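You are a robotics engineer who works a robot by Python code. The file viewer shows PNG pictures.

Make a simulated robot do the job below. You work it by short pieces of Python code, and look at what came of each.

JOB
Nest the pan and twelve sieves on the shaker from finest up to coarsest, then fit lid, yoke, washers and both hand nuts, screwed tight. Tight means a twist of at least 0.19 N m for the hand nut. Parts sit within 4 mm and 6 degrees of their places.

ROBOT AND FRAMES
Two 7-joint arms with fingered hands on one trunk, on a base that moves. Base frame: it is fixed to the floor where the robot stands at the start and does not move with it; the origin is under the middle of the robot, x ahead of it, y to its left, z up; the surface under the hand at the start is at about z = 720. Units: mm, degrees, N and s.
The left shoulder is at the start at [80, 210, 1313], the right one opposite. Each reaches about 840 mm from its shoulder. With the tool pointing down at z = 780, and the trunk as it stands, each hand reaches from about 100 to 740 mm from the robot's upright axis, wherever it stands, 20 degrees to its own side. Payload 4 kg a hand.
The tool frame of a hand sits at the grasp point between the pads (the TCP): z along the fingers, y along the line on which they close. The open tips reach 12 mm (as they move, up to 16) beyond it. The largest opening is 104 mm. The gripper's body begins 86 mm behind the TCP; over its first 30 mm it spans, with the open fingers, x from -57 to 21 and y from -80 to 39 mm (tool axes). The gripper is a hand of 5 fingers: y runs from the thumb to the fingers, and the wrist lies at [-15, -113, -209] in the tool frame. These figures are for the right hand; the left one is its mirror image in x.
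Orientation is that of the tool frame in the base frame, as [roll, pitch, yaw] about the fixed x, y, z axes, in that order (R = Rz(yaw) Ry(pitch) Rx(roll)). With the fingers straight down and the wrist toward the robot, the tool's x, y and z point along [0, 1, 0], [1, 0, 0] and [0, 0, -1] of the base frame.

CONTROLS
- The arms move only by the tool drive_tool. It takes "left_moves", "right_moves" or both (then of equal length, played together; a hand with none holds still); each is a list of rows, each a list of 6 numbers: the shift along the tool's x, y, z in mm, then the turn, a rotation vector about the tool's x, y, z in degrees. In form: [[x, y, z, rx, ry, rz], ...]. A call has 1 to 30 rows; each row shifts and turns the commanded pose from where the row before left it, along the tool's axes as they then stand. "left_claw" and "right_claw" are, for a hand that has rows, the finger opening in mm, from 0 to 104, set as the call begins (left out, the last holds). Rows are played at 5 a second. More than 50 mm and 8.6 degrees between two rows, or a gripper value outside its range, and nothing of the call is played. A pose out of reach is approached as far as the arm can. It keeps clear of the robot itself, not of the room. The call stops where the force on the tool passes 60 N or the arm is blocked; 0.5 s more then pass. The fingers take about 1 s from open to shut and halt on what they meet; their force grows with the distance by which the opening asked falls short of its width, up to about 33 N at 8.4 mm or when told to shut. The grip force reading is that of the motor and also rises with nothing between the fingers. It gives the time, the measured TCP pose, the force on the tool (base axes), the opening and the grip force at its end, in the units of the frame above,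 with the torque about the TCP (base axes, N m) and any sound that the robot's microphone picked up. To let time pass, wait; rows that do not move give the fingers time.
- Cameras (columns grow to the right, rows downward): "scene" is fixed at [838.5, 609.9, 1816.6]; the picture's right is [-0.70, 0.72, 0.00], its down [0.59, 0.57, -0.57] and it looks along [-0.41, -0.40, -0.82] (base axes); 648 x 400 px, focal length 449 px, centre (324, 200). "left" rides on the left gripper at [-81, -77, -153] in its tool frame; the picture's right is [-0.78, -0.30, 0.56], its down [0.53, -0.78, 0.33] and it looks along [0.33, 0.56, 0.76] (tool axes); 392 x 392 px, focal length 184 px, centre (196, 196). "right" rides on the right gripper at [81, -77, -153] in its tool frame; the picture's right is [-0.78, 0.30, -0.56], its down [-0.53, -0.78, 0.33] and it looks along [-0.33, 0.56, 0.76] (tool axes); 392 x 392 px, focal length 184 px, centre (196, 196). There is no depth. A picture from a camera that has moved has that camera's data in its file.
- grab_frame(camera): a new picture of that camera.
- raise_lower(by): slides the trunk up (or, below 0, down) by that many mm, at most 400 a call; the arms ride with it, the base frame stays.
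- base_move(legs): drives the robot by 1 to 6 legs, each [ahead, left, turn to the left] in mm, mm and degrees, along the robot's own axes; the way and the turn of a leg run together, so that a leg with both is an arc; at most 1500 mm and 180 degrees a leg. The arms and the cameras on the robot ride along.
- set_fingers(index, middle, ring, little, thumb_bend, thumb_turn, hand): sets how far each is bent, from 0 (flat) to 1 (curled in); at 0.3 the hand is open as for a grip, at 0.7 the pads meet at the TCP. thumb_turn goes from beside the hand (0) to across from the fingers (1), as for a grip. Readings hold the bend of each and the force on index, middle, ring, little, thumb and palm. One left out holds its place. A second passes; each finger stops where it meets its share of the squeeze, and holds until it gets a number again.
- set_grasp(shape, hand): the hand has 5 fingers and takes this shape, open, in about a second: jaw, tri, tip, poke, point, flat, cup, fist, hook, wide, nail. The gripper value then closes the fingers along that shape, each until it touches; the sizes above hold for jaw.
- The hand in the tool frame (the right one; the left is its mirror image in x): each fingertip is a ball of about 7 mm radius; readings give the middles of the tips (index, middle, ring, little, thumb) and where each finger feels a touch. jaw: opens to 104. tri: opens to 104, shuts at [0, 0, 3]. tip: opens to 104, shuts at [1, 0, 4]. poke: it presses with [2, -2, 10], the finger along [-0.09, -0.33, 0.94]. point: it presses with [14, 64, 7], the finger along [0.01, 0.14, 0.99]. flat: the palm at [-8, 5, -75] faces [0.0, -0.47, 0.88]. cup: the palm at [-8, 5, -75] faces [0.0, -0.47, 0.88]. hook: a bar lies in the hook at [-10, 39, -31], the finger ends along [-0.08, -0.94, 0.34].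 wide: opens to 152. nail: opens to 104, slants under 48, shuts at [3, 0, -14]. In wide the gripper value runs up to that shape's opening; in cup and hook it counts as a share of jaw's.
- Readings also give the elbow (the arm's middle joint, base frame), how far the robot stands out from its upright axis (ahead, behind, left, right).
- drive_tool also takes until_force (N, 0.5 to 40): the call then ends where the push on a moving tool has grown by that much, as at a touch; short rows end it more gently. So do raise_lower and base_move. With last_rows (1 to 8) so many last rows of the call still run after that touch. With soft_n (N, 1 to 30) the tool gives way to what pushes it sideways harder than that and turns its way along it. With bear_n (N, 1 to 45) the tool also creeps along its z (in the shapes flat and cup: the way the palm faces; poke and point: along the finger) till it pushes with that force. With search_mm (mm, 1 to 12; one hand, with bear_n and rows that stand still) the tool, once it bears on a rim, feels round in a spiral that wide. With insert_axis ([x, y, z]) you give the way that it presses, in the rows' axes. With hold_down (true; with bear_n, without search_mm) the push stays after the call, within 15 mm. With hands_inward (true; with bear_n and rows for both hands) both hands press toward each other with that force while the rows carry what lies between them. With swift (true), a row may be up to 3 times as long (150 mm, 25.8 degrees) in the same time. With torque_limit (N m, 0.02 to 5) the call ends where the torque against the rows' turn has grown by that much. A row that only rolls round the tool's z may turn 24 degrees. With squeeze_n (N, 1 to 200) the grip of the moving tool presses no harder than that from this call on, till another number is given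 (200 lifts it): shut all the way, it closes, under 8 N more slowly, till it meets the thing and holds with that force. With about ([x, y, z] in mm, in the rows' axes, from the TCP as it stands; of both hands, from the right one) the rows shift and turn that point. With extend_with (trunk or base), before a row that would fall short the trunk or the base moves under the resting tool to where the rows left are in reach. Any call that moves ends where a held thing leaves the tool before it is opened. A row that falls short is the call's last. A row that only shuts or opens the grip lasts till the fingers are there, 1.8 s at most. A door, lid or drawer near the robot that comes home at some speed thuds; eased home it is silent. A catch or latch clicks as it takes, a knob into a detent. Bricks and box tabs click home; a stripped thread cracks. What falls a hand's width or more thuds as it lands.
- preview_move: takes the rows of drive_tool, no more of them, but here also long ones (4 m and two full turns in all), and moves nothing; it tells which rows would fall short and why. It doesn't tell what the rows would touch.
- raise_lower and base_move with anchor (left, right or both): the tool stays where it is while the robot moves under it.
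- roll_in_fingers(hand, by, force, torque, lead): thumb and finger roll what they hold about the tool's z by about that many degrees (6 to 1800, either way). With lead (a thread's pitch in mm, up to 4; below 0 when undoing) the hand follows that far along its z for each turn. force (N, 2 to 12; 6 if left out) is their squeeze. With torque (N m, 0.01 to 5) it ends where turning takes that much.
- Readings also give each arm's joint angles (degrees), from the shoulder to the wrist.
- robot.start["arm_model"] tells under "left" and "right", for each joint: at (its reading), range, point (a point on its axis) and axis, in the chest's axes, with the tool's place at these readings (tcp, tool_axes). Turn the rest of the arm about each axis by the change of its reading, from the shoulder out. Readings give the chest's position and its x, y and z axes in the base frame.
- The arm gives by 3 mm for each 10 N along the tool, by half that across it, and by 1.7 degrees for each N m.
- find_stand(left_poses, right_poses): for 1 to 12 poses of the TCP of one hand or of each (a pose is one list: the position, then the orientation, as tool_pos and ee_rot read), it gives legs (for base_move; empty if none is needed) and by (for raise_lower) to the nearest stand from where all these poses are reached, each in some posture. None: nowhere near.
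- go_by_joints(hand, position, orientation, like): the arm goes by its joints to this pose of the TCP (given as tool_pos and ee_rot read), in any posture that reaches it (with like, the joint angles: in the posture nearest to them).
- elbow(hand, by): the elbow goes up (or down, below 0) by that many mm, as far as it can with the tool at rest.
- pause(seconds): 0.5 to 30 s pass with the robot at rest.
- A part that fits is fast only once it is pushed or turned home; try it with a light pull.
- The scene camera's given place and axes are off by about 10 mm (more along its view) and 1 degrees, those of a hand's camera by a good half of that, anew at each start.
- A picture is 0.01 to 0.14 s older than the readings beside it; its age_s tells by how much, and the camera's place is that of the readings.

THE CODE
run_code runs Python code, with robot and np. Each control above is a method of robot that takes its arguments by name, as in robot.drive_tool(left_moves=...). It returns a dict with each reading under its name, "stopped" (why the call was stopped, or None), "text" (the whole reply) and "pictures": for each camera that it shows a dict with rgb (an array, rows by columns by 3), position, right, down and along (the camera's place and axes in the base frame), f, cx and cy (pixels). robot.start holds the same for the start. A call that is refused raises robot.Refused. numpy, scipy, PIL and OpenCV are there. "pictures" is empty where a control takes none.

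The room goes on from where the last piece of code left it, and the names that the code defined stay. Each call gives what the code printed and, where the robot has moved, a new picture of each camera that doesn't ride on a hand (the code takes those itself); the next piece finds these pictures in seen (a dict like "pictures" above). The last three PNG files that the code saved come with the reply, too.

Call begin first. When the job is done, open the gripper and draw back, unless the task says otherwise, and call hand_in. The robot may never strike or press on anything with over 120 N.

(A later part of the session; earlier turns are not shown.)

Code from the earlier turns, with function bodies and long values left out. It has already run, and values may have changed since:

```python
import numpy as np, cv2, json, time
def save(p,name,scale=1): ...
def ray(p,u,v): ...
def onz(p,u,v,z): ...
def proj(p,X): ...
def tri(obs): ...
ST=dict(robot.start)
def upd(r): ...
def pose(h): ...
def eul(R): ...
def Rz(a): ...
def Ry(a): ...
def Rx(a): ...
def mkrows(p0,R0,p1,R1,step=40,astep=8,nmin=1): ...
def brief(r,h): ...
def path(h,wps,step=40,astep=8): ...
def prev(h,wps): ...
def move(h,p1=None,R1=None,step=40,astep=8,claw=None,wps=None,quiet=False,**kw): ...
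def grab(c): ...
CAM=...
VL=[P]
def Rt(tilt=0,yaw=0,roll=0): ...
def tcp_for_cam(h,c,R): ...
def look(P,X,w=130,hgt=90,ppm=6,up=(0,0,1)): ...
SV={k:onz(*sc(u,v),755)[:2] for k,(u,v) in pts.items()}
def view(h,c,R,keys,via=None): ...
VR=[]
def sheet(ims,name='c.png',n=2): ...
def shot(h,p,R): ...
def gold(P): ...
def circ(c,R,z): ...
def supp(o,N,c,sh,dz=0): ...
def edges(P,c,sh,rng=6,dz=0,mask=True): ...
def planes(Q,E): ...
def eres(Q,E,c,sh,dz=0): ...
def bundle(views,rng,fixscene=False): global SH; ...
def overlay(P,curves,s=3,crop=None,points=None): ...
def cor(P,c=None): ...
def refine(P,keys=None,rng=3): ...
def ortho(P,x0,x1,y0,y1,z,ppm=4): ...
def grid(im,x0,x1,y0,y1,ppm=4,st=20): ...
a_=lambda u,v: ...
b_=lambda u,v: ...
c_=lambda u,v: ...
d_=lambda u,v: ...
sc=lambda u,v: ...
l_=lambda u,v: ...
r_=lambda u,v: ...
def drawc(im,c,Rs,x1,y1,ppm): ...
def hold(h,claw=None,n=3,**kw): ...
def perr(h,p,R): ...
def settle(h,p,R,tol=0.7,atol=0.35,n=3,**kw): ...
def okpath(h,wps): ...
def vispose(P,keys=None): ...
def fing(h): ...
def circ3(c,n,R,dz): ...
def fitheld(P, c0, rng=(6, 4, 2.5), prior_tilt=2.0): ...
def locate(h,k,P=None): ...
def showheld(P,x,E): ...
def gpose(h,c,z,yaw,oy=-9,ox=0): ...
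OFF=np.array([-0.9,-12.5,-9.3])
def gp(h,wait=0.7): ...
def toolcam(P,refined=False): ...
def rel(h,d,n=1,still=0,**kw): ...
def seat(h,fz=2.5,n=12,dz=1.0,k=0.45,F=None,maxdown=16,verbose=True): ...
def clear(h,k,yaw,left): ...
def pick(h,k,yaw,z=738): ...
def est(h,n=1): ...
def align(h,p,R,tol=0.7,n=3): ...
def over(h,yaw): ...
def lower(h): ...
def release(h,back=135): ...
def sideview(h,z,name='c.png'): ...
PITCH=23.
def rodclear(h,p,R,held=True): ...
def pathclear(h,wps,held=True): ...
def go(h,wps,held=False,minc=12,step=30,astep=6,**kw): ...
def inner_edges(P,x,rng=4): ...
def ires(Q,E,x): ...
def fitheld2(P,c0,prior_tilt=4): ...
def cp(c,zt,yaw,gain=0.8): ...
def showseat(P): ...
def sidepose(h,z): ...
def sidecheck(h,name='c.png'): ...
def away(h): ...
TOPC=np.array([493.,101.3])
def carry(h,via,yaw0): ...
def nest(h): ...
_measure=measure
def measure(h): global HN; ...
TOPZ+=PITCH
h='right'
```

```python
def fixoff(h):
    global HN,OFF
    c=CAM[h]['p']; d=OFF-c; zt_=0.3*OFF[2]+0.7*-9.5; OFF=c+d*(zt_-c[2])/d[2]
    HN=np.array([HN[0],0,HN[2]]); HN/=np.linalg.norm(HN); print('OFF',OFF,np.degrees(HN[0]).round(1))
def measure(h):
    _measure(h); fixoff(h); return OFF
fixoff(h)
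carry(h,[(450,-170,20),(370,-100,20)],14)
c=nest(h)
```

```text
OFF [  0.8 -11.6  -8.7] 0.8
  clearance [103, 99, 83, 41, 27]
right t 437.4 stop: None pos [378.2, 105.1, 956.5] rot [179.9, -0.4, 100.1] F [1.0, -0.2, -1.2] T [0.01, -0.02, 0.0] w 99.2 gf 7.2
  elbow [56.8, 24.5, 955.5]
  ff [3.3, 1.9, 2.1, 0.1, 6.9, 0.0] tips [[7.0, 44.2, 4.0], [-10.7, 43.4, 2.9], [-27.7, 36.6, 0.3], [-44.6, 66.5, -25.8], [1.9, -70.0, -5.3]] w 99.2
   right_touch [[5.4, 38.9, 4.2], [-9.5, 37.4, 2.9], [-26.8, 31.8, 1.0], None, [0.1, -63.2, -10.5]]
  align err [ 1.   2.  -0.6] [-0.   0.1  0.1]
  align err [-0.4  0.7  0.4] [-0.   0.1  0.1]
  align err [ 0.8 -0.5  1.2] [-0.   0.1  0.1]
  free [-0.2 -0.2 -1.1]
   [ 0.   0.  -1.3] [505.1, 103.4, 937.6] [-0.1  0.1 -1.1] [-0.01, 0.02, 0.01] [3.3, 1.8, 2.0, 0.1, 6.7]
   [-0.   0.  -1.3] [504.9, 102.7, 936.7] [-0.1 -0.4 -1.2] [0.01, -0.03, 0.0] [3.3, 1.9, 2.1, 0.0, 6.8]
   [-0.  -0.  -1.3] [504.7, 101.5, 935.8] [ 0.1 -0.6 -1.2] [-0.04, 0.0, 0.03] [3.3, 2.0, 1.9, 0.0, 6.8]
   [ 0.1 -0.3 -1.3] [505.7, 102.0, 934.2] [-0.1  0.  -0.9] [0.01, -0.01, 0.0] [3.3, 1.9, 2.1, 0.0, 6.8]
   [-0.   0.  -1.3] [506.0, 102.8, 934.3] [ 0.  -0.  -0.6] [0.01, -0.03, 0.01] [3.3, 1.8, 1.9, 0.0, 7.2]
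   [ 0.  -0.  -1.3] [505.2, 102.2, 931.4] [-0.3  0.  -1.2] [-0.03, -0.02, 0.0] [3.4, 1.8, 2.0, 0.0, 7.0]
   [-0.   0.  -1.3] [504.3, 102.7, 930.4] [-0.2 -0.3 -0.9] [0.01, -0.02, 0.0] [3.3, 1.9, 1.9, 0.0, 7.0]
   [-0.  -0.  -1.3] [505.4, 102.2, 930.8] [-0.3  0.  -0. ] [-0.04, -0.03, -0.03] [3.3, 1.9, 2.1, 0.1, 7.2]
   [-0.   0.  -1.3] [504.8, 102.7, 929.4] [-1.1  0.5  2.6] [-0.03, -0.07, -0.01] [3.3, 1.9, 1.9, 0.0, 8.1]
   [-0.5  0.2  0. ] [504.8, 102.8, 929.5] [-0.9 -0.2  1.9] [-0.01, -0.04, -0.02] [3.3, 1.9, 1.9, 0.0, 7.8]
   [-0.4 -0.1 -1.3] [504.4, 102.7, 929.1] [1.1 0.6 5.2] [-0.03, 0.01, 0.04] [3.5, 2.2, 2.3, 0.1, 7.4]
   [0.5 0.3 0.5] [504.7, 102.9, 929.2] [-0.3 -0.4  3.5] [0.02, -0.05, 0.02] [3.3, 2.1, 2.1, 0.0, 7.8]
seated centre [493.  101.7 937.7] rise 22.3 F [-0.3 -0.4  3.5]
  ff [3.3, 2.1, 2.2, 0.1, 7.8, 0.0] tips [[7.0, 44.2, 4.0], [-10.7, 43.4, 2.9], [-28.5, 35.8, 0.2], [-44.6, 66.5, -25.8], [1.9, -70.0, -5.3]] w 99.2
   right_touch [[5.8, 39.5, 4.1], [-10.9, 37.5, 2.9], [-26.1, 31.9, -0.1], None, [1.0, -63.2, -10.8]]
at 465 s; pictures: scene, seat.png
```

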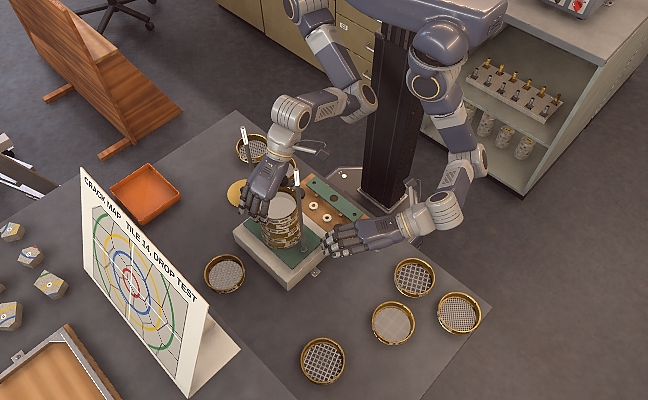

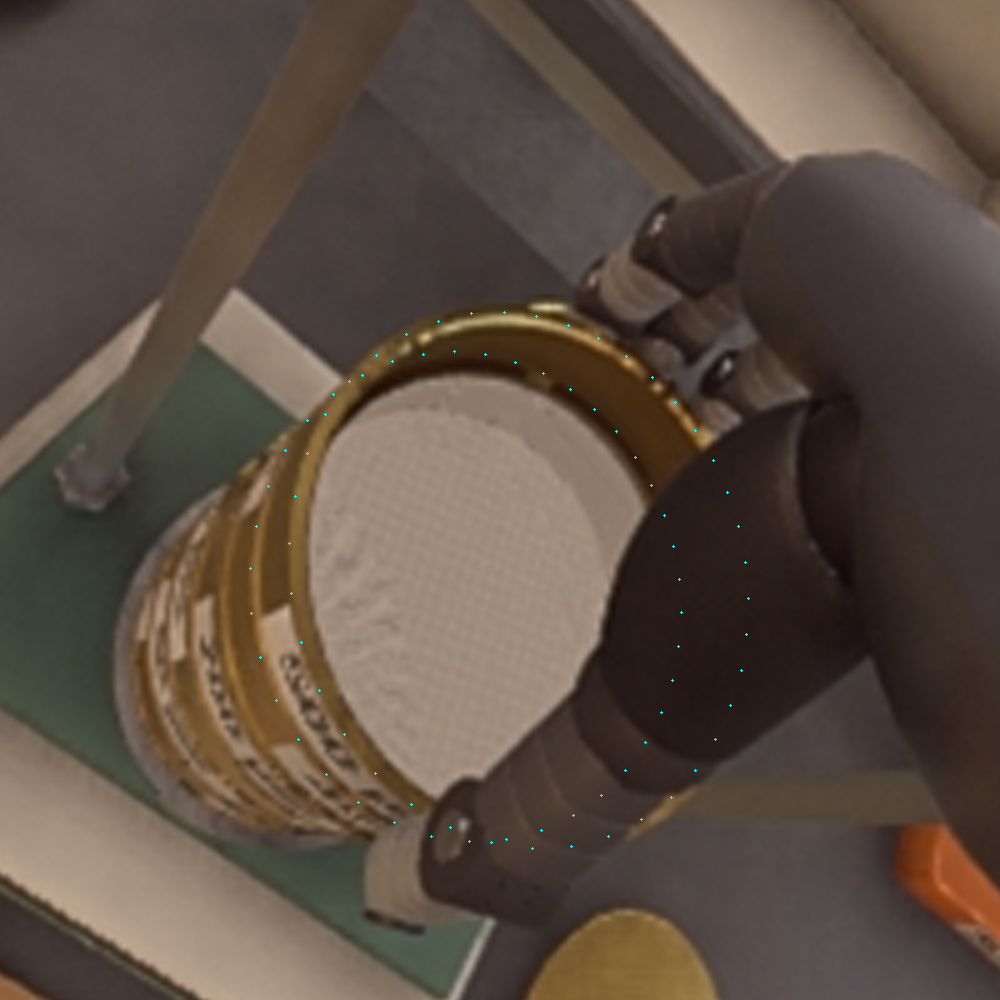

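```python
release('right'); TOPZ+=PITCH
go('right',[([365,-50,pose('right')[0][2]],Rt(0,20)),([360,-130,900],Rt(0,40))])
def trunk(by):
    r=upd(robot.raise_lower(by=by,anchor='both')); print('trunk',r['stopped'],r['chest position'],r['left_tool_pos'],r['right_tool_pos'],r['left_elbow'],r['right_elbow'])
trunk(140)
sidecheck('left')
h='right'
go(h,[gpose(h,SV['C'],810,50,oy=-3)])
pick(h,'C',50); print(ST[h+'_elbow'])
```

```text
open [-0.26, -0.31, 0.49] [0.0, 0.0, 0.0, 0.1, 0.1, 0.0]
  clearance [31, 59]
right t 473.0 stop: None pos [359.8, -128.4, 899.2] rot [179.8, 0.1, 130.3] F [-0.1, 0.0, -0.3] T [0.01, 0.0, 0.0] w 139.5 gf 0.0
  elbow [172.8, 60.6, 1052.5]
trunk None [2.1, 1.4, 1283.4] [441.6, 293.4, 883.2] [360.4, -128.5, 899.3] [59.9, 221.4, 985.7] [146.0, 53.5, 1150.4]
  clearance [108]
right t 477.8 stop: None pos [329.0, -97.9, 810.8] rot [-179.7, 0.1, 139.6] F [0.3, -1.0, 0.0] T [0.01, 0.02, 0.03] w 139.5 gf 0.0
  elbow [114.5, 44.8, 1125.0]
locate C [ 327.2 -100.1] shift [-0.6 -0.2] 48 0.16
err [  0.8   1.  -14.1] [ 0.  -0.6 -0.7]
right t 484.4 stop: None pos [331.0, -95.1, 737.2] rot [179.9, -0.1, 140.0] F [-0.5, 0.0, -0.1] T [-0.02, 0.0, -0.03] w 123.7 gf 0.1
closed [334.5, -92.3, 738.9] [0.3 0.2 0.9]
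  ff [3.2, 2.0, 2.1, 0.0, 6.9, 0.0] tips [[7.4, 44.2, 3.3], [-11.2, 44.4, 3.0], [-28.2, 37.6, 0.4], [-44.2, 65.6, -25.8], [0.7, -70.5, -3.6]] w 100.4
   right_touch [[6.0, 39.8, 3.3], [-10.6, 38.2, 2.9], [-25.1, 32.4, -0.8], None, [0.2, -64.1, -11.8]]
lift None [0.25, 0.06, -0.89]
lift None [-0.02, 0.08, -0.79]
  ff [3.1, 1.9, 1.9, 0.0, 7.0, 0.0] tips [[7.4, 44.2, 3.3], [-11.2, 44.4, 3.0], [-28.2, 37.6, 0.4], [-44.2, 65.6, -25.8], [0.7, -70.5, -3.6]] w 100.4
   right_touch [[6.0, 39.1, 2.9], [-9.9, 38.6, 2.8], [-24.8, 31.6, -0.5], None, [0.8, -63.9, -11.4]]
held [  1.3 -11.5  -9.8   2.3  -1.7 -57.3] 84 0.25
held [  1.4 -11.7 -10.2   2.5  -1.6 -57.3] 85 0.2
held [  1.3 -11.5  -9.6   2.3  -1.6 -57.3] 84 0.25
OFF [  1.2 -11.5  -9.6] 2.3
[119.1, 29.9, 1107.4]
at 492 s; pictures: scene, c.png, held.png
```

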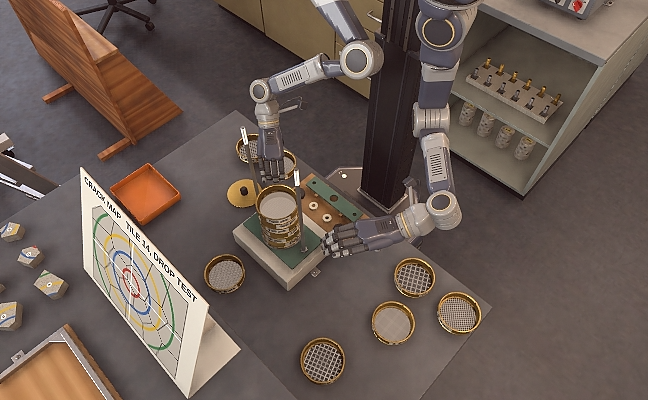

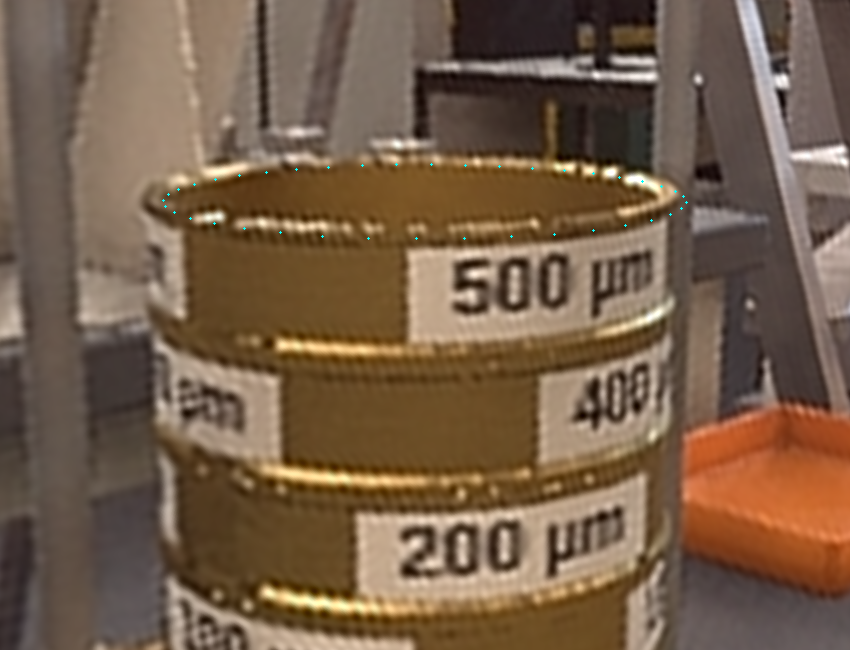

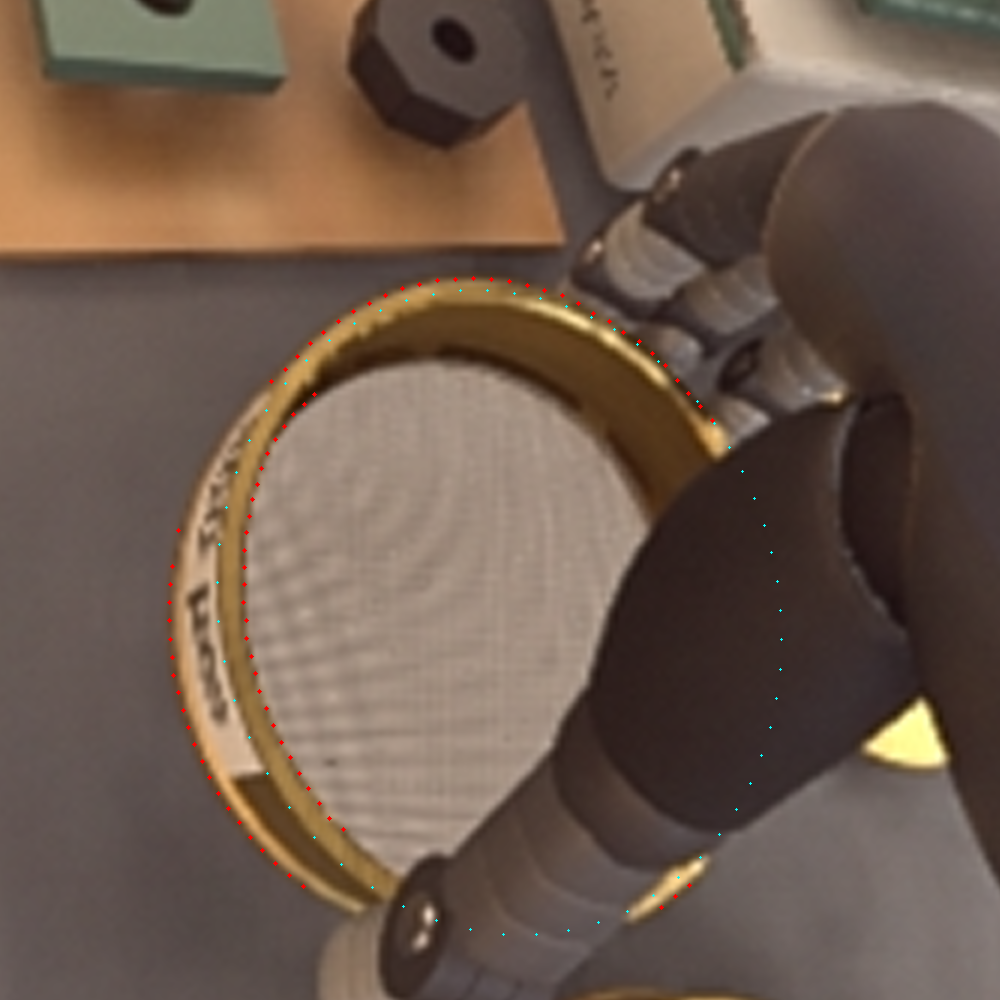

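```python
HN=np.array([HN[0]*0.5,0,HN[2]]); HN/=np.linalg.norm(HN)
rel(h,[0,0,60],n=3)
r=upd(robot.elbow(hand=h,by=-150)); print(r['stopped'],r['right_elbow'],r['right_joint angles']); fing(h)
carry(h,[(340,-90,35)],50)
c=nest(h)
```

```text
None [14.7, -29.4, 1048.3] [-104.9, 36.7, 133.1, 107.9, 11.5, -77.8, -87.6]
  ff [3.0, 1.9, 2.0, 0.0, 6.9, 0.1] tips [[7.4, 44.2, 3.3], [-10.9, 42.4, 2.5], [-28.2, 37.6, 0.4], [-44.2, 65.6, -25.8], [0.7, -70.5, -3.6]] w 100.4
   right_touch [[5.9, 39.4, 2.9], [-10.4, 37.5, 2.6], [-25.2, 31.5, 0.1], None, [0.4, -64.2, -12.0]]
right hand would fall short: row 4 (row 4: the arm would meet the robot's body; short by 76.0 mm and 3.0 degrees; another posture of the arm reaches the last pose; with extend_with the robot looks for a place from which the rows are in reach)
right fingertips at the last pose, as now bent (base frame): [[545.0, 119.0, 946.0], [547.0, 101.0, 946.0], [545.0, 83.0, 949.0], [576.0, 72.0, 974.0], [433.0, 92.0, 953.0]]
Traceback (most recent call last):
  File "code58", line 5, in <module>
    carry(h,[(340,-90,35)],50)
    ~~~~~^^^^^^^^^^^^^^^^^^^^^
  File "code52", line 7, in carry
    assert okpath(h,wps+[cp(TOPC,zt,-s*10),cp(TOPC,zt-30,-s*10)])
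           ~~~~~~^^^^^^^^^^^^^^^^^^^^^^^^^^^^^^^^^^^^^^^^^^^^^^^^
AssertionError
at 494 s; pictures: scene
```

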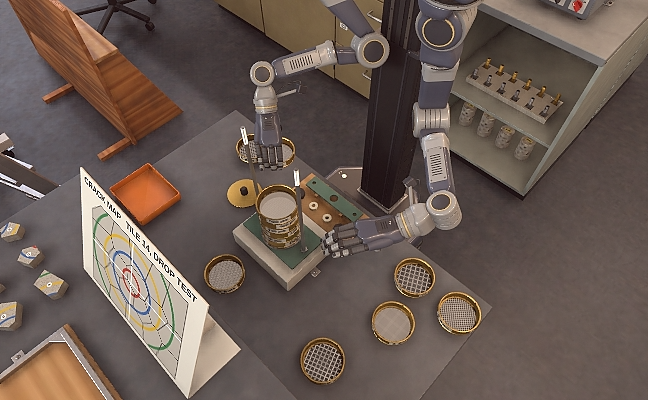

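```python
p1,R1=pose(h)
r=move(h,[p1[0]-2,p1[1]-3,748],None,step=14)
r=rel(h,[0,0,-14],n=7,until_force=2); brief(r,h)
hold(h,124,n=5); fing(h)
r=rel(h,[0,0,50],n=5,until_force=4); brief(r,h)
SV['C']=locate(h,'C')
go(h,[([330,-330,950],Rt(0,10))])
def natural(h):
    p,R=pose(h)
    r=upd(robot.go_by_joints(hand=h,position=[float(a) for a in p],orientation=[float(a) for a in eul(R)],like=[-10,-20,40,110,20,-80,-20]))
    brief(r,h); print(ST[h+'_joint angles'],ST[h+'_elbow'])
natural(h)
```

```text
right t 495.4 stop: None pos [330.5, -95.4, 747.6] rot [179.8, -0.1, 140.0] F [0.1, -0.2, -1.5] T [-0.01, -0.06, 0.02] w 100.4 gf 7.2
right t 497.1 stop: stopped in row 6 (right hand): the force on the tool changed by as much as was asked; the commanded pose now lies on the row's line, as far along as the tool got pos [330.0, -95.9, 739.2] rot [179.8, -0.1, 140.0] F [0.7, -0.7, -1.0] T [0.03, -0.03, -0.03] w 100.0 gf 7.5
  ff [0.1, 0.1, 0.0, 0.0, 0.2, 0.1] tips [[5.3, 69.4, -3.0], [-11.5, 68.6, -1.6], [-27.6, 69.9, -4.8], [-43.7, 70.0, -28.7], [0.0, -76.4, -8.5]] w 131.8
   right_touch [[6.9, 39.3, 2.2], [-10.2, 37.9, 2.0], [-24.2, 32.5, 0.4], None, [0.1, -63.7, -10.9]]
right t 501.0 stop: None pos [331.5, -94.3, 789.1] rot [179.9, 0.0, 140.0] F [0.6, -0.1, -0.3] T [0.01, 0.0, 0.02] w 123.5 gf 0.0
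locate C [ 324.7 -102.5] shift [-2.5 -2.4] 51 0.2
  clearance [104]
right t 504.2 stop: None pos [330.0, -333.0, 949.7] rot [-179.7, 0.0, 100.4] F [-0.5, 1.6, 1.0] T [0.0, -0.01, -0.04] w 123.5 gf 0.1
  elbow [130.2, -130.0, 997.3]
right t 506.6 stop: None pos [329.6, -333.4, 948.8] rot [-179.6, 0.2, 100.4] F [0.9, -0.6, 0.1] T [0.0, 0.01, 0.0] w 123.5 gf 0.0
[-13.8, -4.7, 59.7, 124.3, 33.7, -97.0, -43.8] [42.2, -204.8, 985.2]
at 507 s; pictures: scene
```

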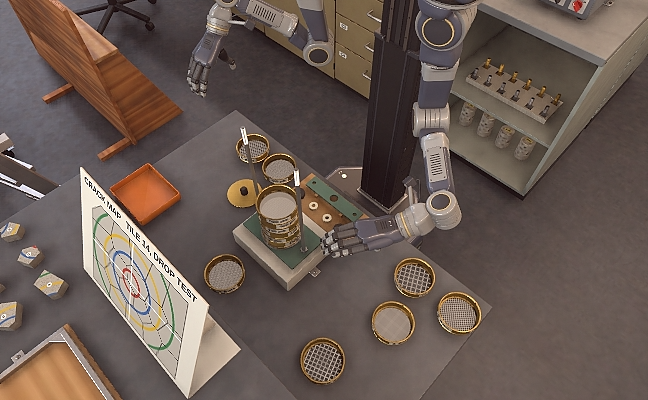

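```python
def planok(h,k,yaw,via,pre=[]):
    s=1 if h=='left' else -1; zt=TOPZ+PITCH+28
    g=lambda c,z,y:gpose(h,c,z-9,y,oy=-12)
    wps=pre+[g(SV[k],815,yaw),g(SV[k],746,yaw),g(SV[k],815,yaw)]+[g(v[:2],v[3] if len(v)>3 else zt,v[2]) for v in via]+[g([355,100+s*100],zt,-s*15),g([368,101],zt,-s*10),g(TOPC,zt,-s*10),g(TOPC,zt-30,-s*10),g(TOPC,zt+15,-s*10),g([358,101],zt+15,-s*10)]
    print('plan clearance',pathclear(h,wps)); return okpath(h,wps)
via=[(340,-90,35)]
assert planok(h,'C',50,via)
go(h,[gpose(h,SV['C'],810,50,oy=-3)])
pick(h,'C',50); print(ST[h+'_elbow'],ST[h+'_joint angles'])
```

```text
plan clearance [103, 103, 103, 90, 41, 27, 19, 19, 19, 19]
  clearance [112]
right t 509.0 stop: None pos [327.1, -97.1, 812.2] rot [-179.9, 0.1, 140.1] F [-0.5, 0.0, 0.2] T [-0.03, 0.04, -0.01] w 123.5 gf 0.1
  elbow [-28.4, -258.7, 1005.0]
locate C [ 324.7 -102.1] shift [-0.   0.4] 46 0.14
err [ -0.1   1.3 -12.7] [-0.  -0.8  0.2]
right t 515.0 stop: None pos [326.7, -101.5, 738.6] rot [-179.7, -0.1, 140.1] F [-0.6, 0.7, 1.1] T [-0.01, -0.02, -0.04] w 123.4 gf 0.1
closed [328.4, -96.5, 739.3] [ 0.2 -0.1  0.2]
  ff [2.9, 2.8, 2.4, 0.0, 8.2, 0.1] tips [[6.2, 44.1, 4.4], [-11.3, 42.6, 2.9], [-28.3, 36.5, 0.6], [-43.1, 65.7, -25.7], [0.7, -70.4, -5.2]] w 99.7
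   right_touch [[5.5, 38.8, 4.9], [-9.7, 38.7, 3.6], [-25.0, 33.5, -0.2], None, [0.6, -64.3, -10.8]]
lift None [0.04, 0.16, -1.09]
lift None [-0.12, -0.17, -0.99]
  ff [3.0, 2.7, 2.3, 0.0, 7.9, 0.1] tips [[6.2, 44.1, 4.4], [-11.3, 42.6, 2.9], [-28.3, 36.5, 0.6], [-43.1, 65.7, -25.7], [0.7, -70.4, -5.2]] w 99.7
   right_touch [[4.8, 39.0, 3.8], [-9.5, 37.8, 3.3], [-25.0, 32.7, 0.3], None, [0.4, -63.8, -10.7]]
held [  0.2 -11.7  -9.1   2.5  -1.9 -57.3] 77 0.18
held [  0.2 -11.8  -9.3   2.6  -1.8 -57.3] 78 0.2
held [  0.1 -11.6  -8.7   2.2  -1.8 -57.3] 79 0.2
OFF [  0.3 -11.8  -9.4] 2.5
[-20.8, -257.4, 1002.8] [-27.7, -18.6, 15.3, 97.0, 32.9, -51.8, -50.0]
at 523 s; pictures: scene, held.png
```

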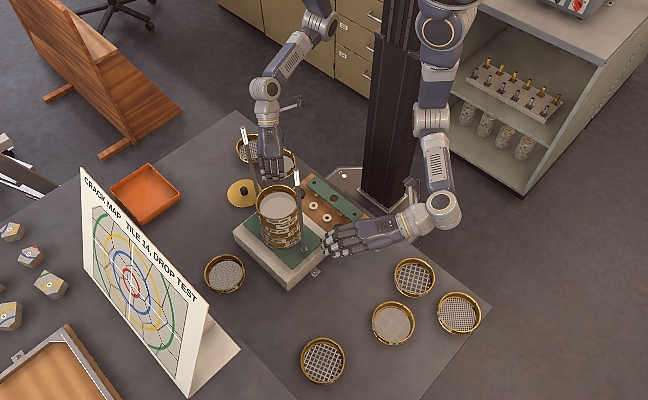

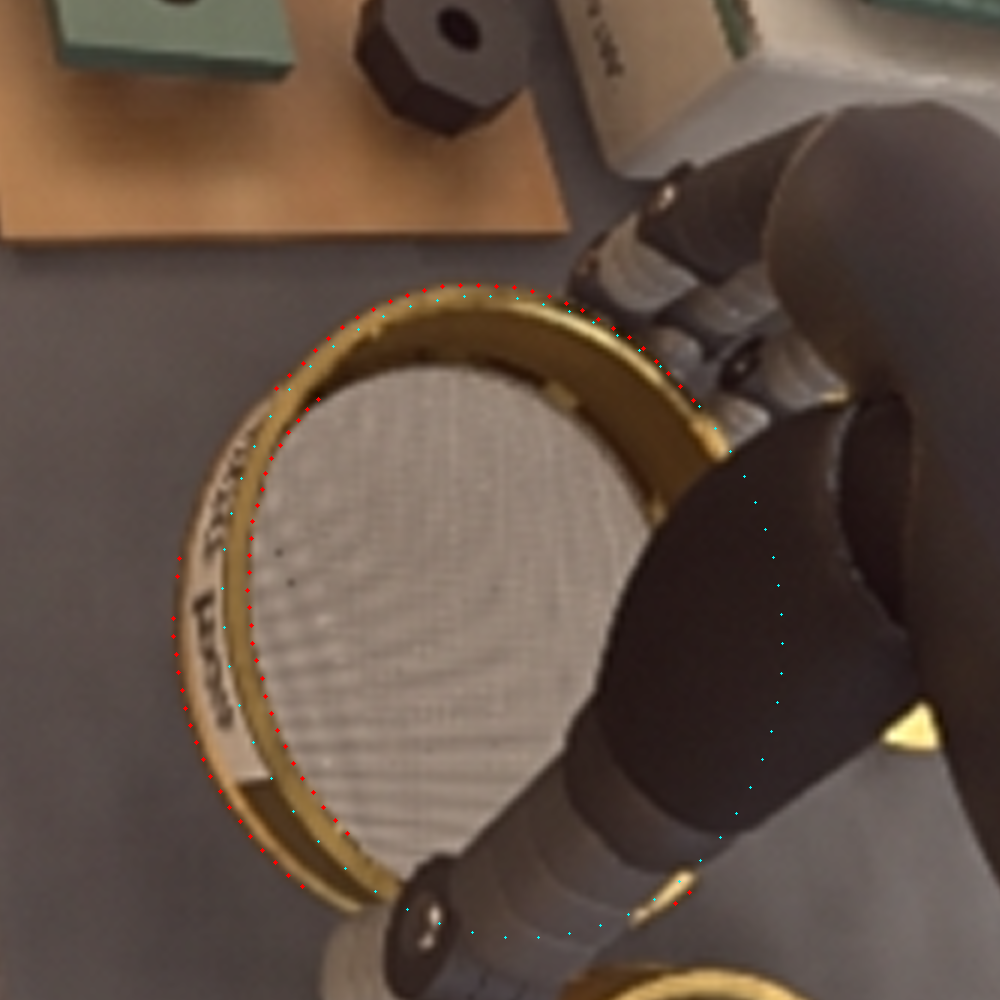

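```python
HN=np.array([HN[0]*0.2,0,HN[2]]); HN/=np.linalg.norm(HN)
carry(h,via,50)
c=nest(h)
```

```text
clearance [107, 90, 41, 27]
right t 527.1 stop: None pos [377.6, 103.0, 980.9] rot [-180.0, -0.5, 100.3] F [-0.2, -0.3, -0.6] T [0.01, -0.02, -0.02] w 99.6 gf 7.8
  elbow [145.0, -130.4, 999.1]
  ff [2.8, 2.6, 2.2, 0.0, 7.4, 0.1] tips [[6.2, 44.1, 4.4], [-11.3, 42.6, 2.9], [-28.3, 36.5, 0.6], [-43.1, 65.7, -25.7], [0.8, -70.2, -4.4]] w 99.6
   right_touch [[4.8, 39.6, 4.1], [-9.8, 38.2, 2.7], [-24.8, 32.8, 0.4], None, [-0.9, -64.5, -10.3]]
  align err [1.4 2.2 1.4] [-0.1 -0.1  0.2]
  align err [ 0.5 -0.1  1.6] [-0.1 -0.   0.2]
  free [-0.1 -0.1 -1.2]
   [-0.  -0.  -1.3] [504.8, 103.0, 959.0] [ 0.   0.2 -1.3] [0.01, -0.01, 0.0] [2.9, 2.6, 2.2, 0.1, 7.3]
   [ 0.   0.  -1.3] [504.5, 102.8, 957.3] [ 0.2 -0.2 -0.9] [0.01, -0.02, 0.0] [2.8, 2.5, 2.3, 0.0, 7.4]
   [ 0.  -0.  -1.3] [505.6, 104.3, 956.8] [ 0.3 -0.4 -0.4] [0.03, 0.05, -0.01] [2.9, 2.7, 2.3, 0.1, 7.4]
   [ 0.  -0.  -1.3] [504.3, 104.1, 953.7] [-0.3  0.  -1.2] [-0.01, -0.05, -0.02] [2.8, 2.7, 2.3, 0.0, 7.7]
   [-0.   0.  -1.3] [503.3, 103.8, 954.4] [-0.3 -0.6  0.6] [-0.02, -0.03, -0.02] [2.8, 2.6, 2.4, 0.1, 8.1]
   [-0.1 -0.3 -1.3] [503.1, 103.6, 954.2] [0.1 0.2 2.7] [-0.03, -0.01, -0.03] [3.0, 2.7, 2.4, 0.0, 8.0]
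seated centre [491.7 101.3 962.4] rise 24.0 F [0.1 0.2 2.7]
  ff [2.9, 2.8, 2.4, 0.0, 7.9, 0.0] tips [[6.2, 44.1, 4.4], [-11.3, 42.6, 2.9], [-28.3, 36.5, 0.6], [-43.1, 65.7, -25.7], [0.8, -70.2, -4.4]] w 99.6
   right_touch [[5.6, 39.1, 3.4], [-10.8, 37.6, 3.9], [-25.5, 32.7, 0.4], None, [-0.5, -64.1, -10.3]]
at 546 s; pictures: scene, seat.png
```

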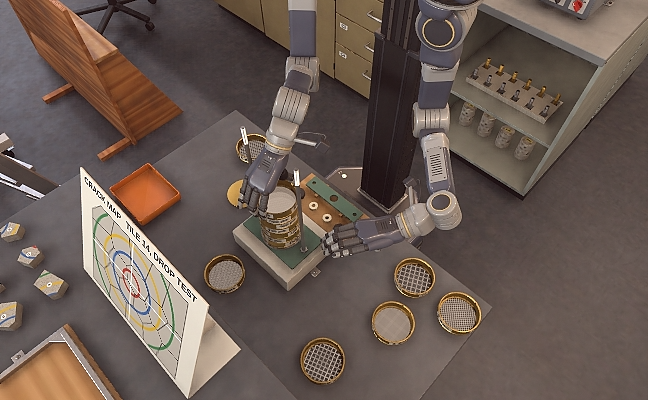

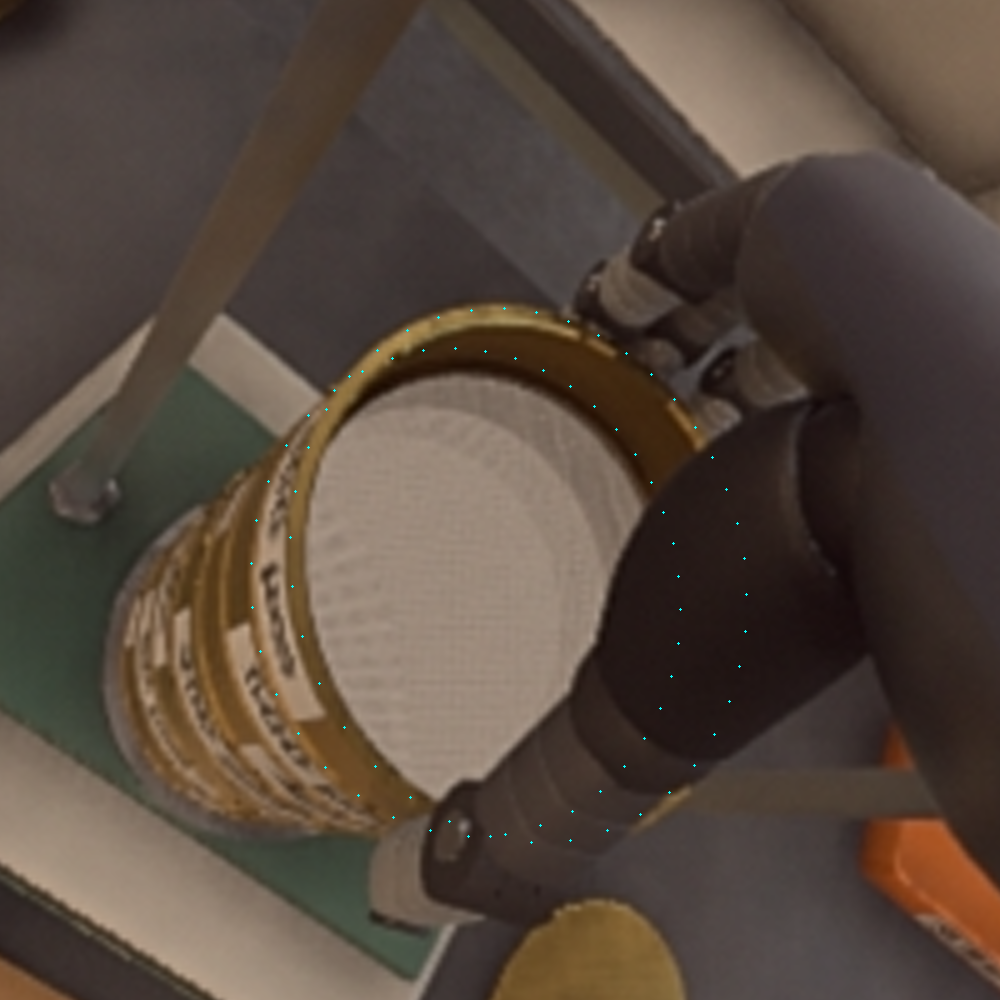

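```python
def measure(h):
    global HN
    _measure(h); fixoff(h); HN=np.array([HN[0]*0.4,0,HN[2]]); HN/=np.linalg.norm(HN); return OFF
release('right'); TOPZ+=PITCH
go('right',[([365,-50,pose('right')[0][2]],Rt(0,20)),([400,-200,950],Rt(0,30))])
h='left'
go(h,[sidepose(h,TOPZ)]); sidecheck('left')
via=[(380,330,-30)]
assert planok(h,'I',-35,via)
go(h,[([450,400,880],Rt(0,-35)),gpose(h,SV['I'],810,-35,oy=-3)])
pick(h,'I',-35); print(ST[h+'_elbow'])
```

```text
open [0.21, 0.03, 0.48] [0.0, 0.0, 0.1, 0.0, 0.1, 0.1]
  clearance [31, 59]
right t 554.9 stop: None pos [399.9, -203.4, 948.3] rot [179.9, -0.1, 120.0] F [0.7, -1.2, -0.4] T [0.01, 0.03, -0.01] w 139.3 gf 0.1
  elbow [74.3, -200.7, 982.8]
  clearance [57]
left t 555.7 stop: None pos [440.8, 294.8, 928.1] rot [150.0, -0.1, 55.2] F [1.1, 0.3, 0.1] T [0.0, 0.01, 0.0] w 138.6 gf 0.0
  elbow [57.5, 231.9, 984.2]
plan clearance [61, 216, 216, 96, 40, 27, 17, 17, 17, 17]
  clearance [61, 158]
left t 559.3 stop: None pos [465.9, 462.9, 808.1] rot [179.8, 0.2, 54.7] F [-0.3, 0.2, -0.4] T [0.02, -0.02, 0.01] w 138.6 gf 0.0
  elbow [121.8, 390.0, 1040.4]
locate I [461.4 462.8] shift [ 0.6 -0.2] 62 0.37
err [  0.6   0.9 -16. ] [ 0.  -0.3  1.3]
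left t 565.5 stop: None pos [462.1, 460.9, 738.6] rot [-179.6, -0.4, 55.3] F [0.4, 0.1, -0.5] T [0.01, -0.02, 0.02] w 122.8 gf 0.0
closed [468.7, 460.4, 738.1] [ 0.4 -0.1  0.1]
  ff [2.3, 2.4, 2.6, 0.1, 7.1, 0.1] tips [[-6.7, 44.3, 4.3], [10.8, 43.2, 2.4], [27.2, 36.0, 1.3], [42.8, 66.8, -26.5], [-2.4, -71.4, -3.9]] w 100.6
   left_touch [[-6.5, 39.2, 4.5], [10.0, 37.7, 3.5], [24.9, 31.3, 0.7], None, [-1.0, -64.5, -9.5]]
lift None [0.35, 0.03, -1.03]
lift None [0.08, -0.28, -0.98]
  ff [2.1, 2.1, 3.5, 0.0, 8.0, 0.1] tips [[-6.7, 44.3, 4.3], [10.8, 43.2, 2.4], [28.0, 35.2, 1.5], [42.8, 66.8, -26.5], [-2.4, -71.4, -3.9]] w 100.6
   left_touch [[-7.1, 39.0, 4.4], [9.6, 38.6, 3.1], [24.4, 31.6, 0.9], None, [-0.8, -64.1, -10.2]]
held [ -0.8 -13.   -7.9   0.7  -1.8 -57.3] 90 0.19
held [ -0.8 -13.   -7.9   0.6  -1.7 -57.3] 86 0.18
held [ -0.8 -13.   -7.9   0.4  -1.5 -57.3] 86 0.17
OFF [ -1.4 -13.5  -9. ] 0.6
[134.2, 381.4, 1039.5]
at 573 s; pictures: scene, c.png, held.png
```

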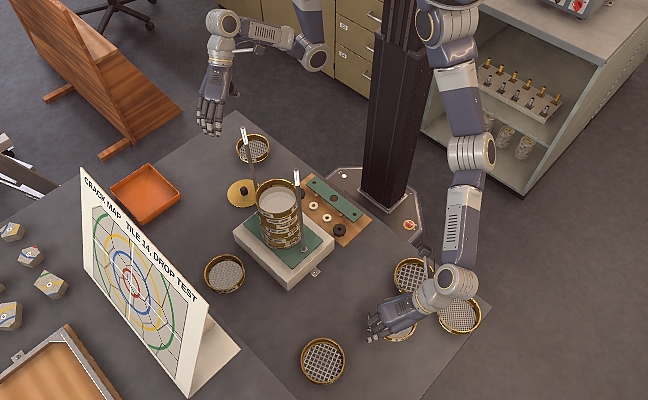

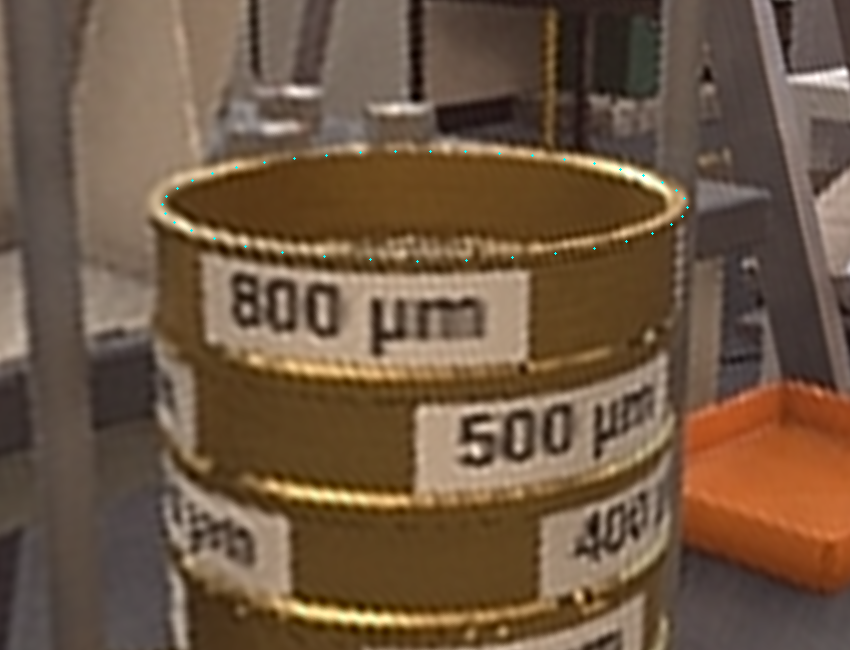

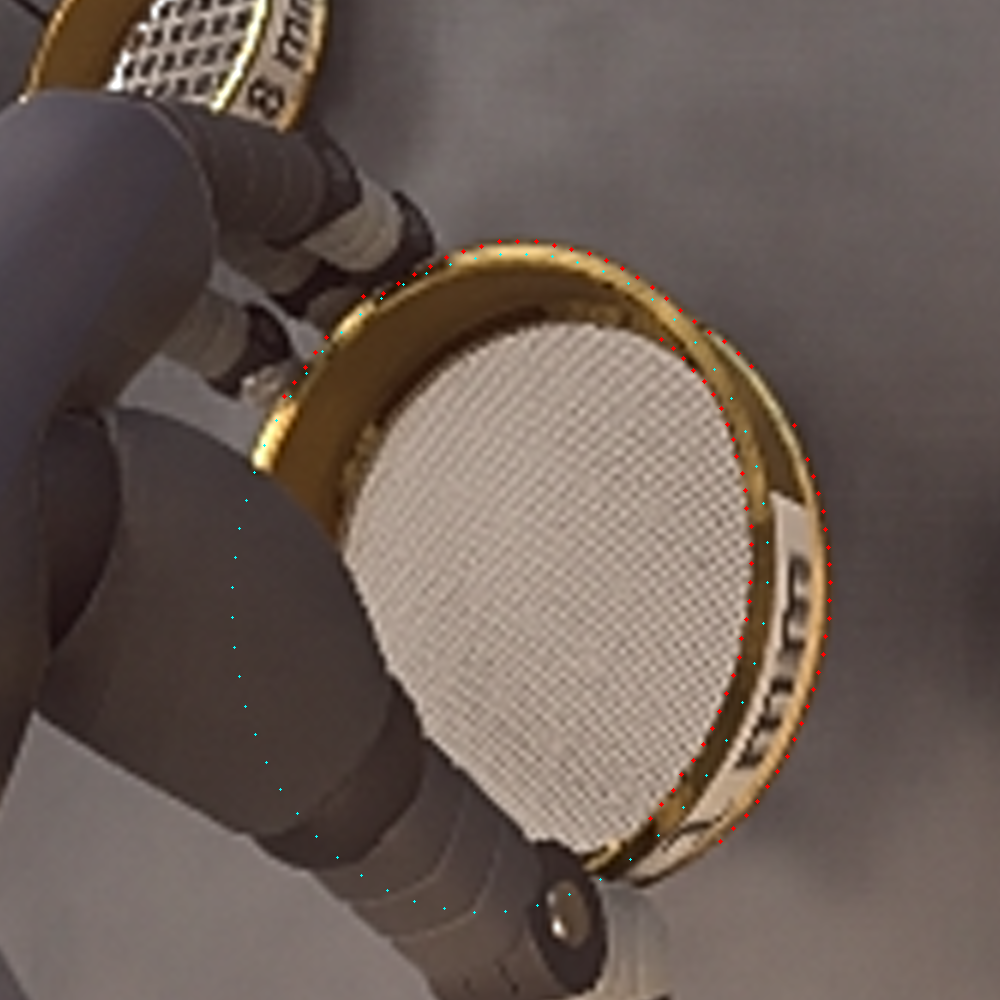

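```python
carry(h,via,-35)
c=nest(h)
```

```text
clearance [217, 95, 39, 25]
left t 579.4 stop: None pos [381.0, 100.8, 1004.0] rot [179.8, -0.1, 80.1] F [-0.4, 0.3, -1.2] T [0.03, 0.01, -0.04] w 100.5 gf 8.1
  elbow [130.1, 288.4, 994.7]
  ff [2.0, 2.2, 3.4, 0.0, 7.6, 0.1] tips [[-6.5, 44.4, 4.0], [10.8, 43.2, 2.4], [28.0, 35.2, 1.5], [42.8, 66.8, -26.5], [-2.4, -71.4, -3.9]] w 100.5
   left_touch [[-6.6, 39.2, 4.6], [10.5, 38.6, 2.7], [26.7, 30.7, 1.1], None, [-0.5, -63.9, -10.9]]
  align err [ 0.2 -0.7 -1.1] [-0.5 -0.2 -0. ]
  align err [-0.8  0.1 -0.2] [-0.  -0.1  0.1]
  align err [ 0.5 -0.3 -0.7] [-0.  -0.1  0.1]
  free [ 0.   0.4 -1.2]
   [ 0.   0.  -1.3] [504.7, 102.1, 982.8] [ 0.1  0.1 -1.2] [-0.03, 0.0, 0.03] [2.0, 2.1, 3.4, 0.1, 7.5]
   [ 0.   0.  -1.3] [504.3, 102.3, 980.2] [-0.1  0.  -0.6] [0.01, -0.02, 0.01] [2.0, 2.2, 3.5, 0.0, 7.4]
   [-0.   0.  -1.3] [506.0, 101.4, 979.3] [-0.2 -0.3 -1. ] [0.05, 0.0, 0.05] [1.9, 2.1, 3.5, 0.1, 7.6]
   [-0.  -0.  -1.3] [505.3, 101.7, 978.0] [ 0.2 -0.5 -0.9] [0.0, -0.02, 0.01] [2.0, 2.2, 3.5, 0.0, 7.5]
   [ 0.  -0.  -1.3] [505.2, 100.6, 977.5] [ 0.3 -0.3 -1.1] [0.02, 0.01, 0.01] [1.9, 2.0, 3.5, 0.0, 7.6]
   [ 0.  -0.  -1.3] [504.7, 100.1, 976.2] [ 0.3 -0.2 -0. ] [0.03, -0.01, -0.01] [2.0, 2.2, 3.6, 0.0, 7.6]
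   [ 0.  -0.  -1.3] [504.6, 100.1, 975.8] [0.3 0.2 2.8] [0.04, 0.04, 0.0] [2.1, 2.3, 3.7, 0.1, 7.9]
seated centre [492.  101.5 985. ] rise 23.6 F [0.3 0.2 2.8]
  ff [2.1, 2.3, 3.6, 0.0, 7.9, 0.0] tips [[-6.5, 44.4, 4.0], [10.8, 43.2, 2.4], [28.1, 34.4, 0.0], [42.8, 66.8, -26.5], [-2.4, -71.4, -3.9]] w 100.5
   left_touch [[-7.0, 39.1, 3.9], [9.9, 37.5, 3.0], [26.5, 31.8, 0.3], None, [-0.9, -64.4, -10.1]]
at 600 s; pictures: scene, seat.png
```

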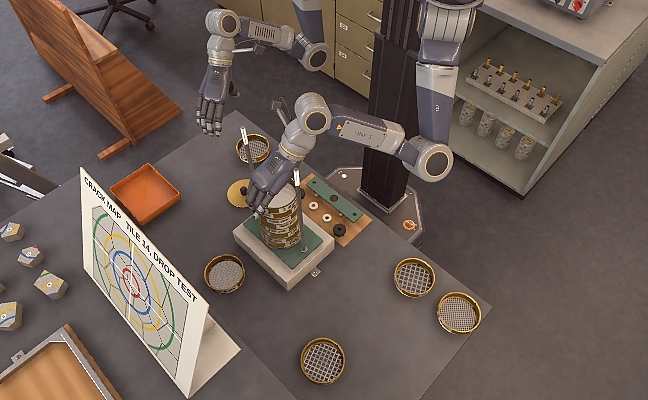

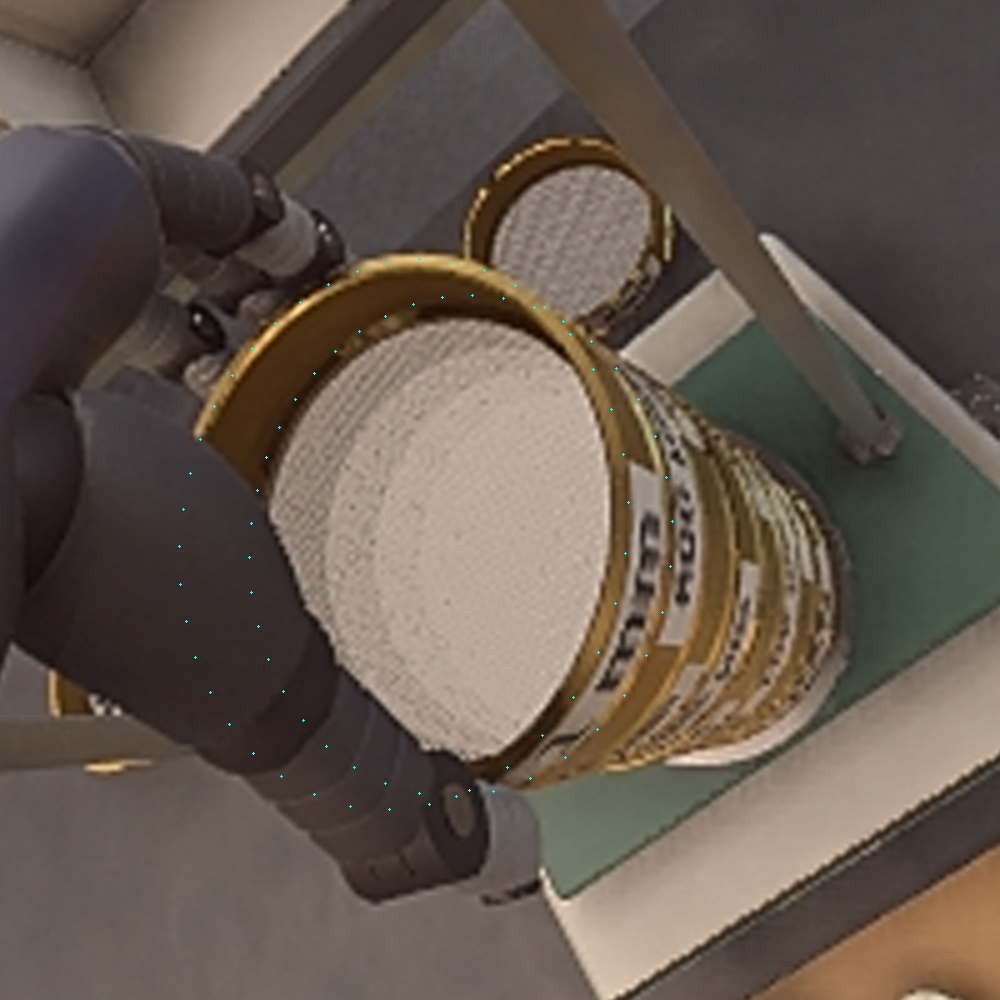

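```python
release('left'); TOPZ+=PITCH
away('left'); sidecheck('left')
for yaw in(55,60,70):
    p,R=gpose('right',SV['F'],738,yaw,oy=-10); p2=p+[0,0,70]
    r=robot.find_stand(right_poses=[[float(a) for a in list(q)+eul(R)] for q in(p,p2)]); print(yaw,r['text'],rodclear('right',p,R))
print(ST['chest position'],ST['stands out'])
```

```text
open [0.02, 0.05, 0.62] [0.0, 0.1, 0.0, 0.0, 0.0, 0.1]
  clearance [29, 49]
left t 609.3 stop: None pos [440.1, 294.3, 946.7] rot [150.1, 0.4, 55.2] F [0.5, 0.0, 0.4] T [0.04, -0.02, -0.01] w 140.0 gf 0.0
  elbow [62.3, 234.7, 984.2]
55 legs: [[75.0, 75.0, 0.0]]
by: -300.0 47.541922997159276
60 legs: [[75.0, 0.0, 0.0], [0.0, 0.0, 15.0]]
by: -200.0 45.59834310072404
70 legs: [[75.0, 0.0, 0.0], [0.0, 0.0, 15.0]]
by: -200.0 47.40648064035069
[1.5, -0.6, 1281.9] [518.0, 270.0, 483.0, 324.0]
at 610 s; pictures: scene, c.png
```

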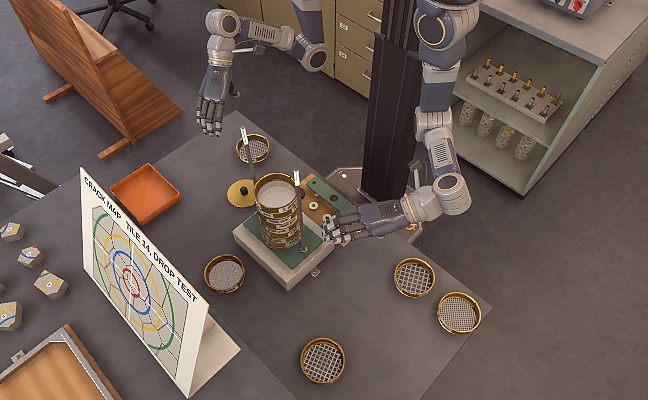

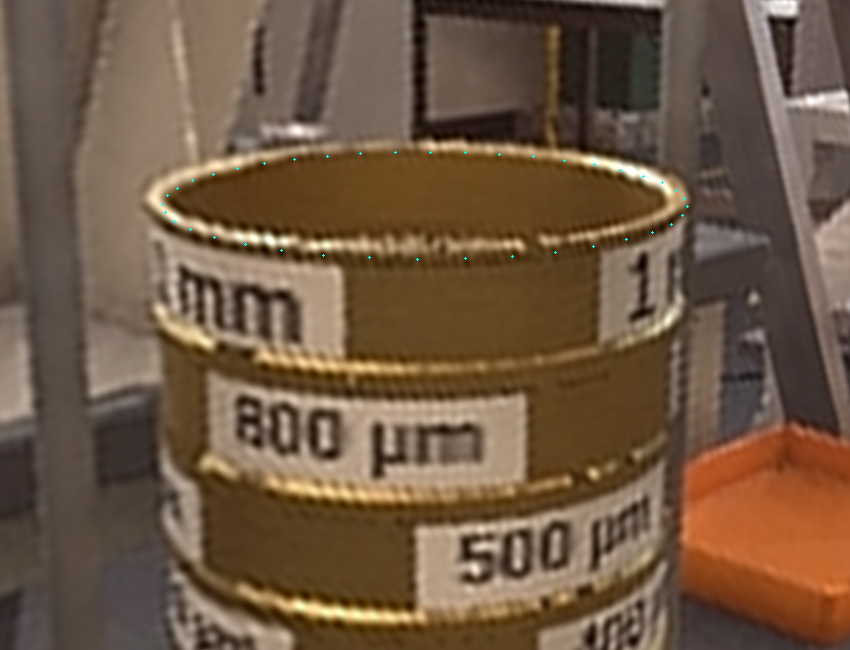

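```python
sheet([cv2.resize(P['rgb'],None,fx=1.5,fy=1.5,interpolation=cv2.INTER_CUBIC) for P in (VL[3],VL[4],VR[3],VR[4],VR[13],VL[11])],'c.png',3)
Ps=grab('scene'); save(Ps['rgb'][120:280,300:480],'s.png',5)
```

```text
at 610 s; pictures: c.png, s.png
```

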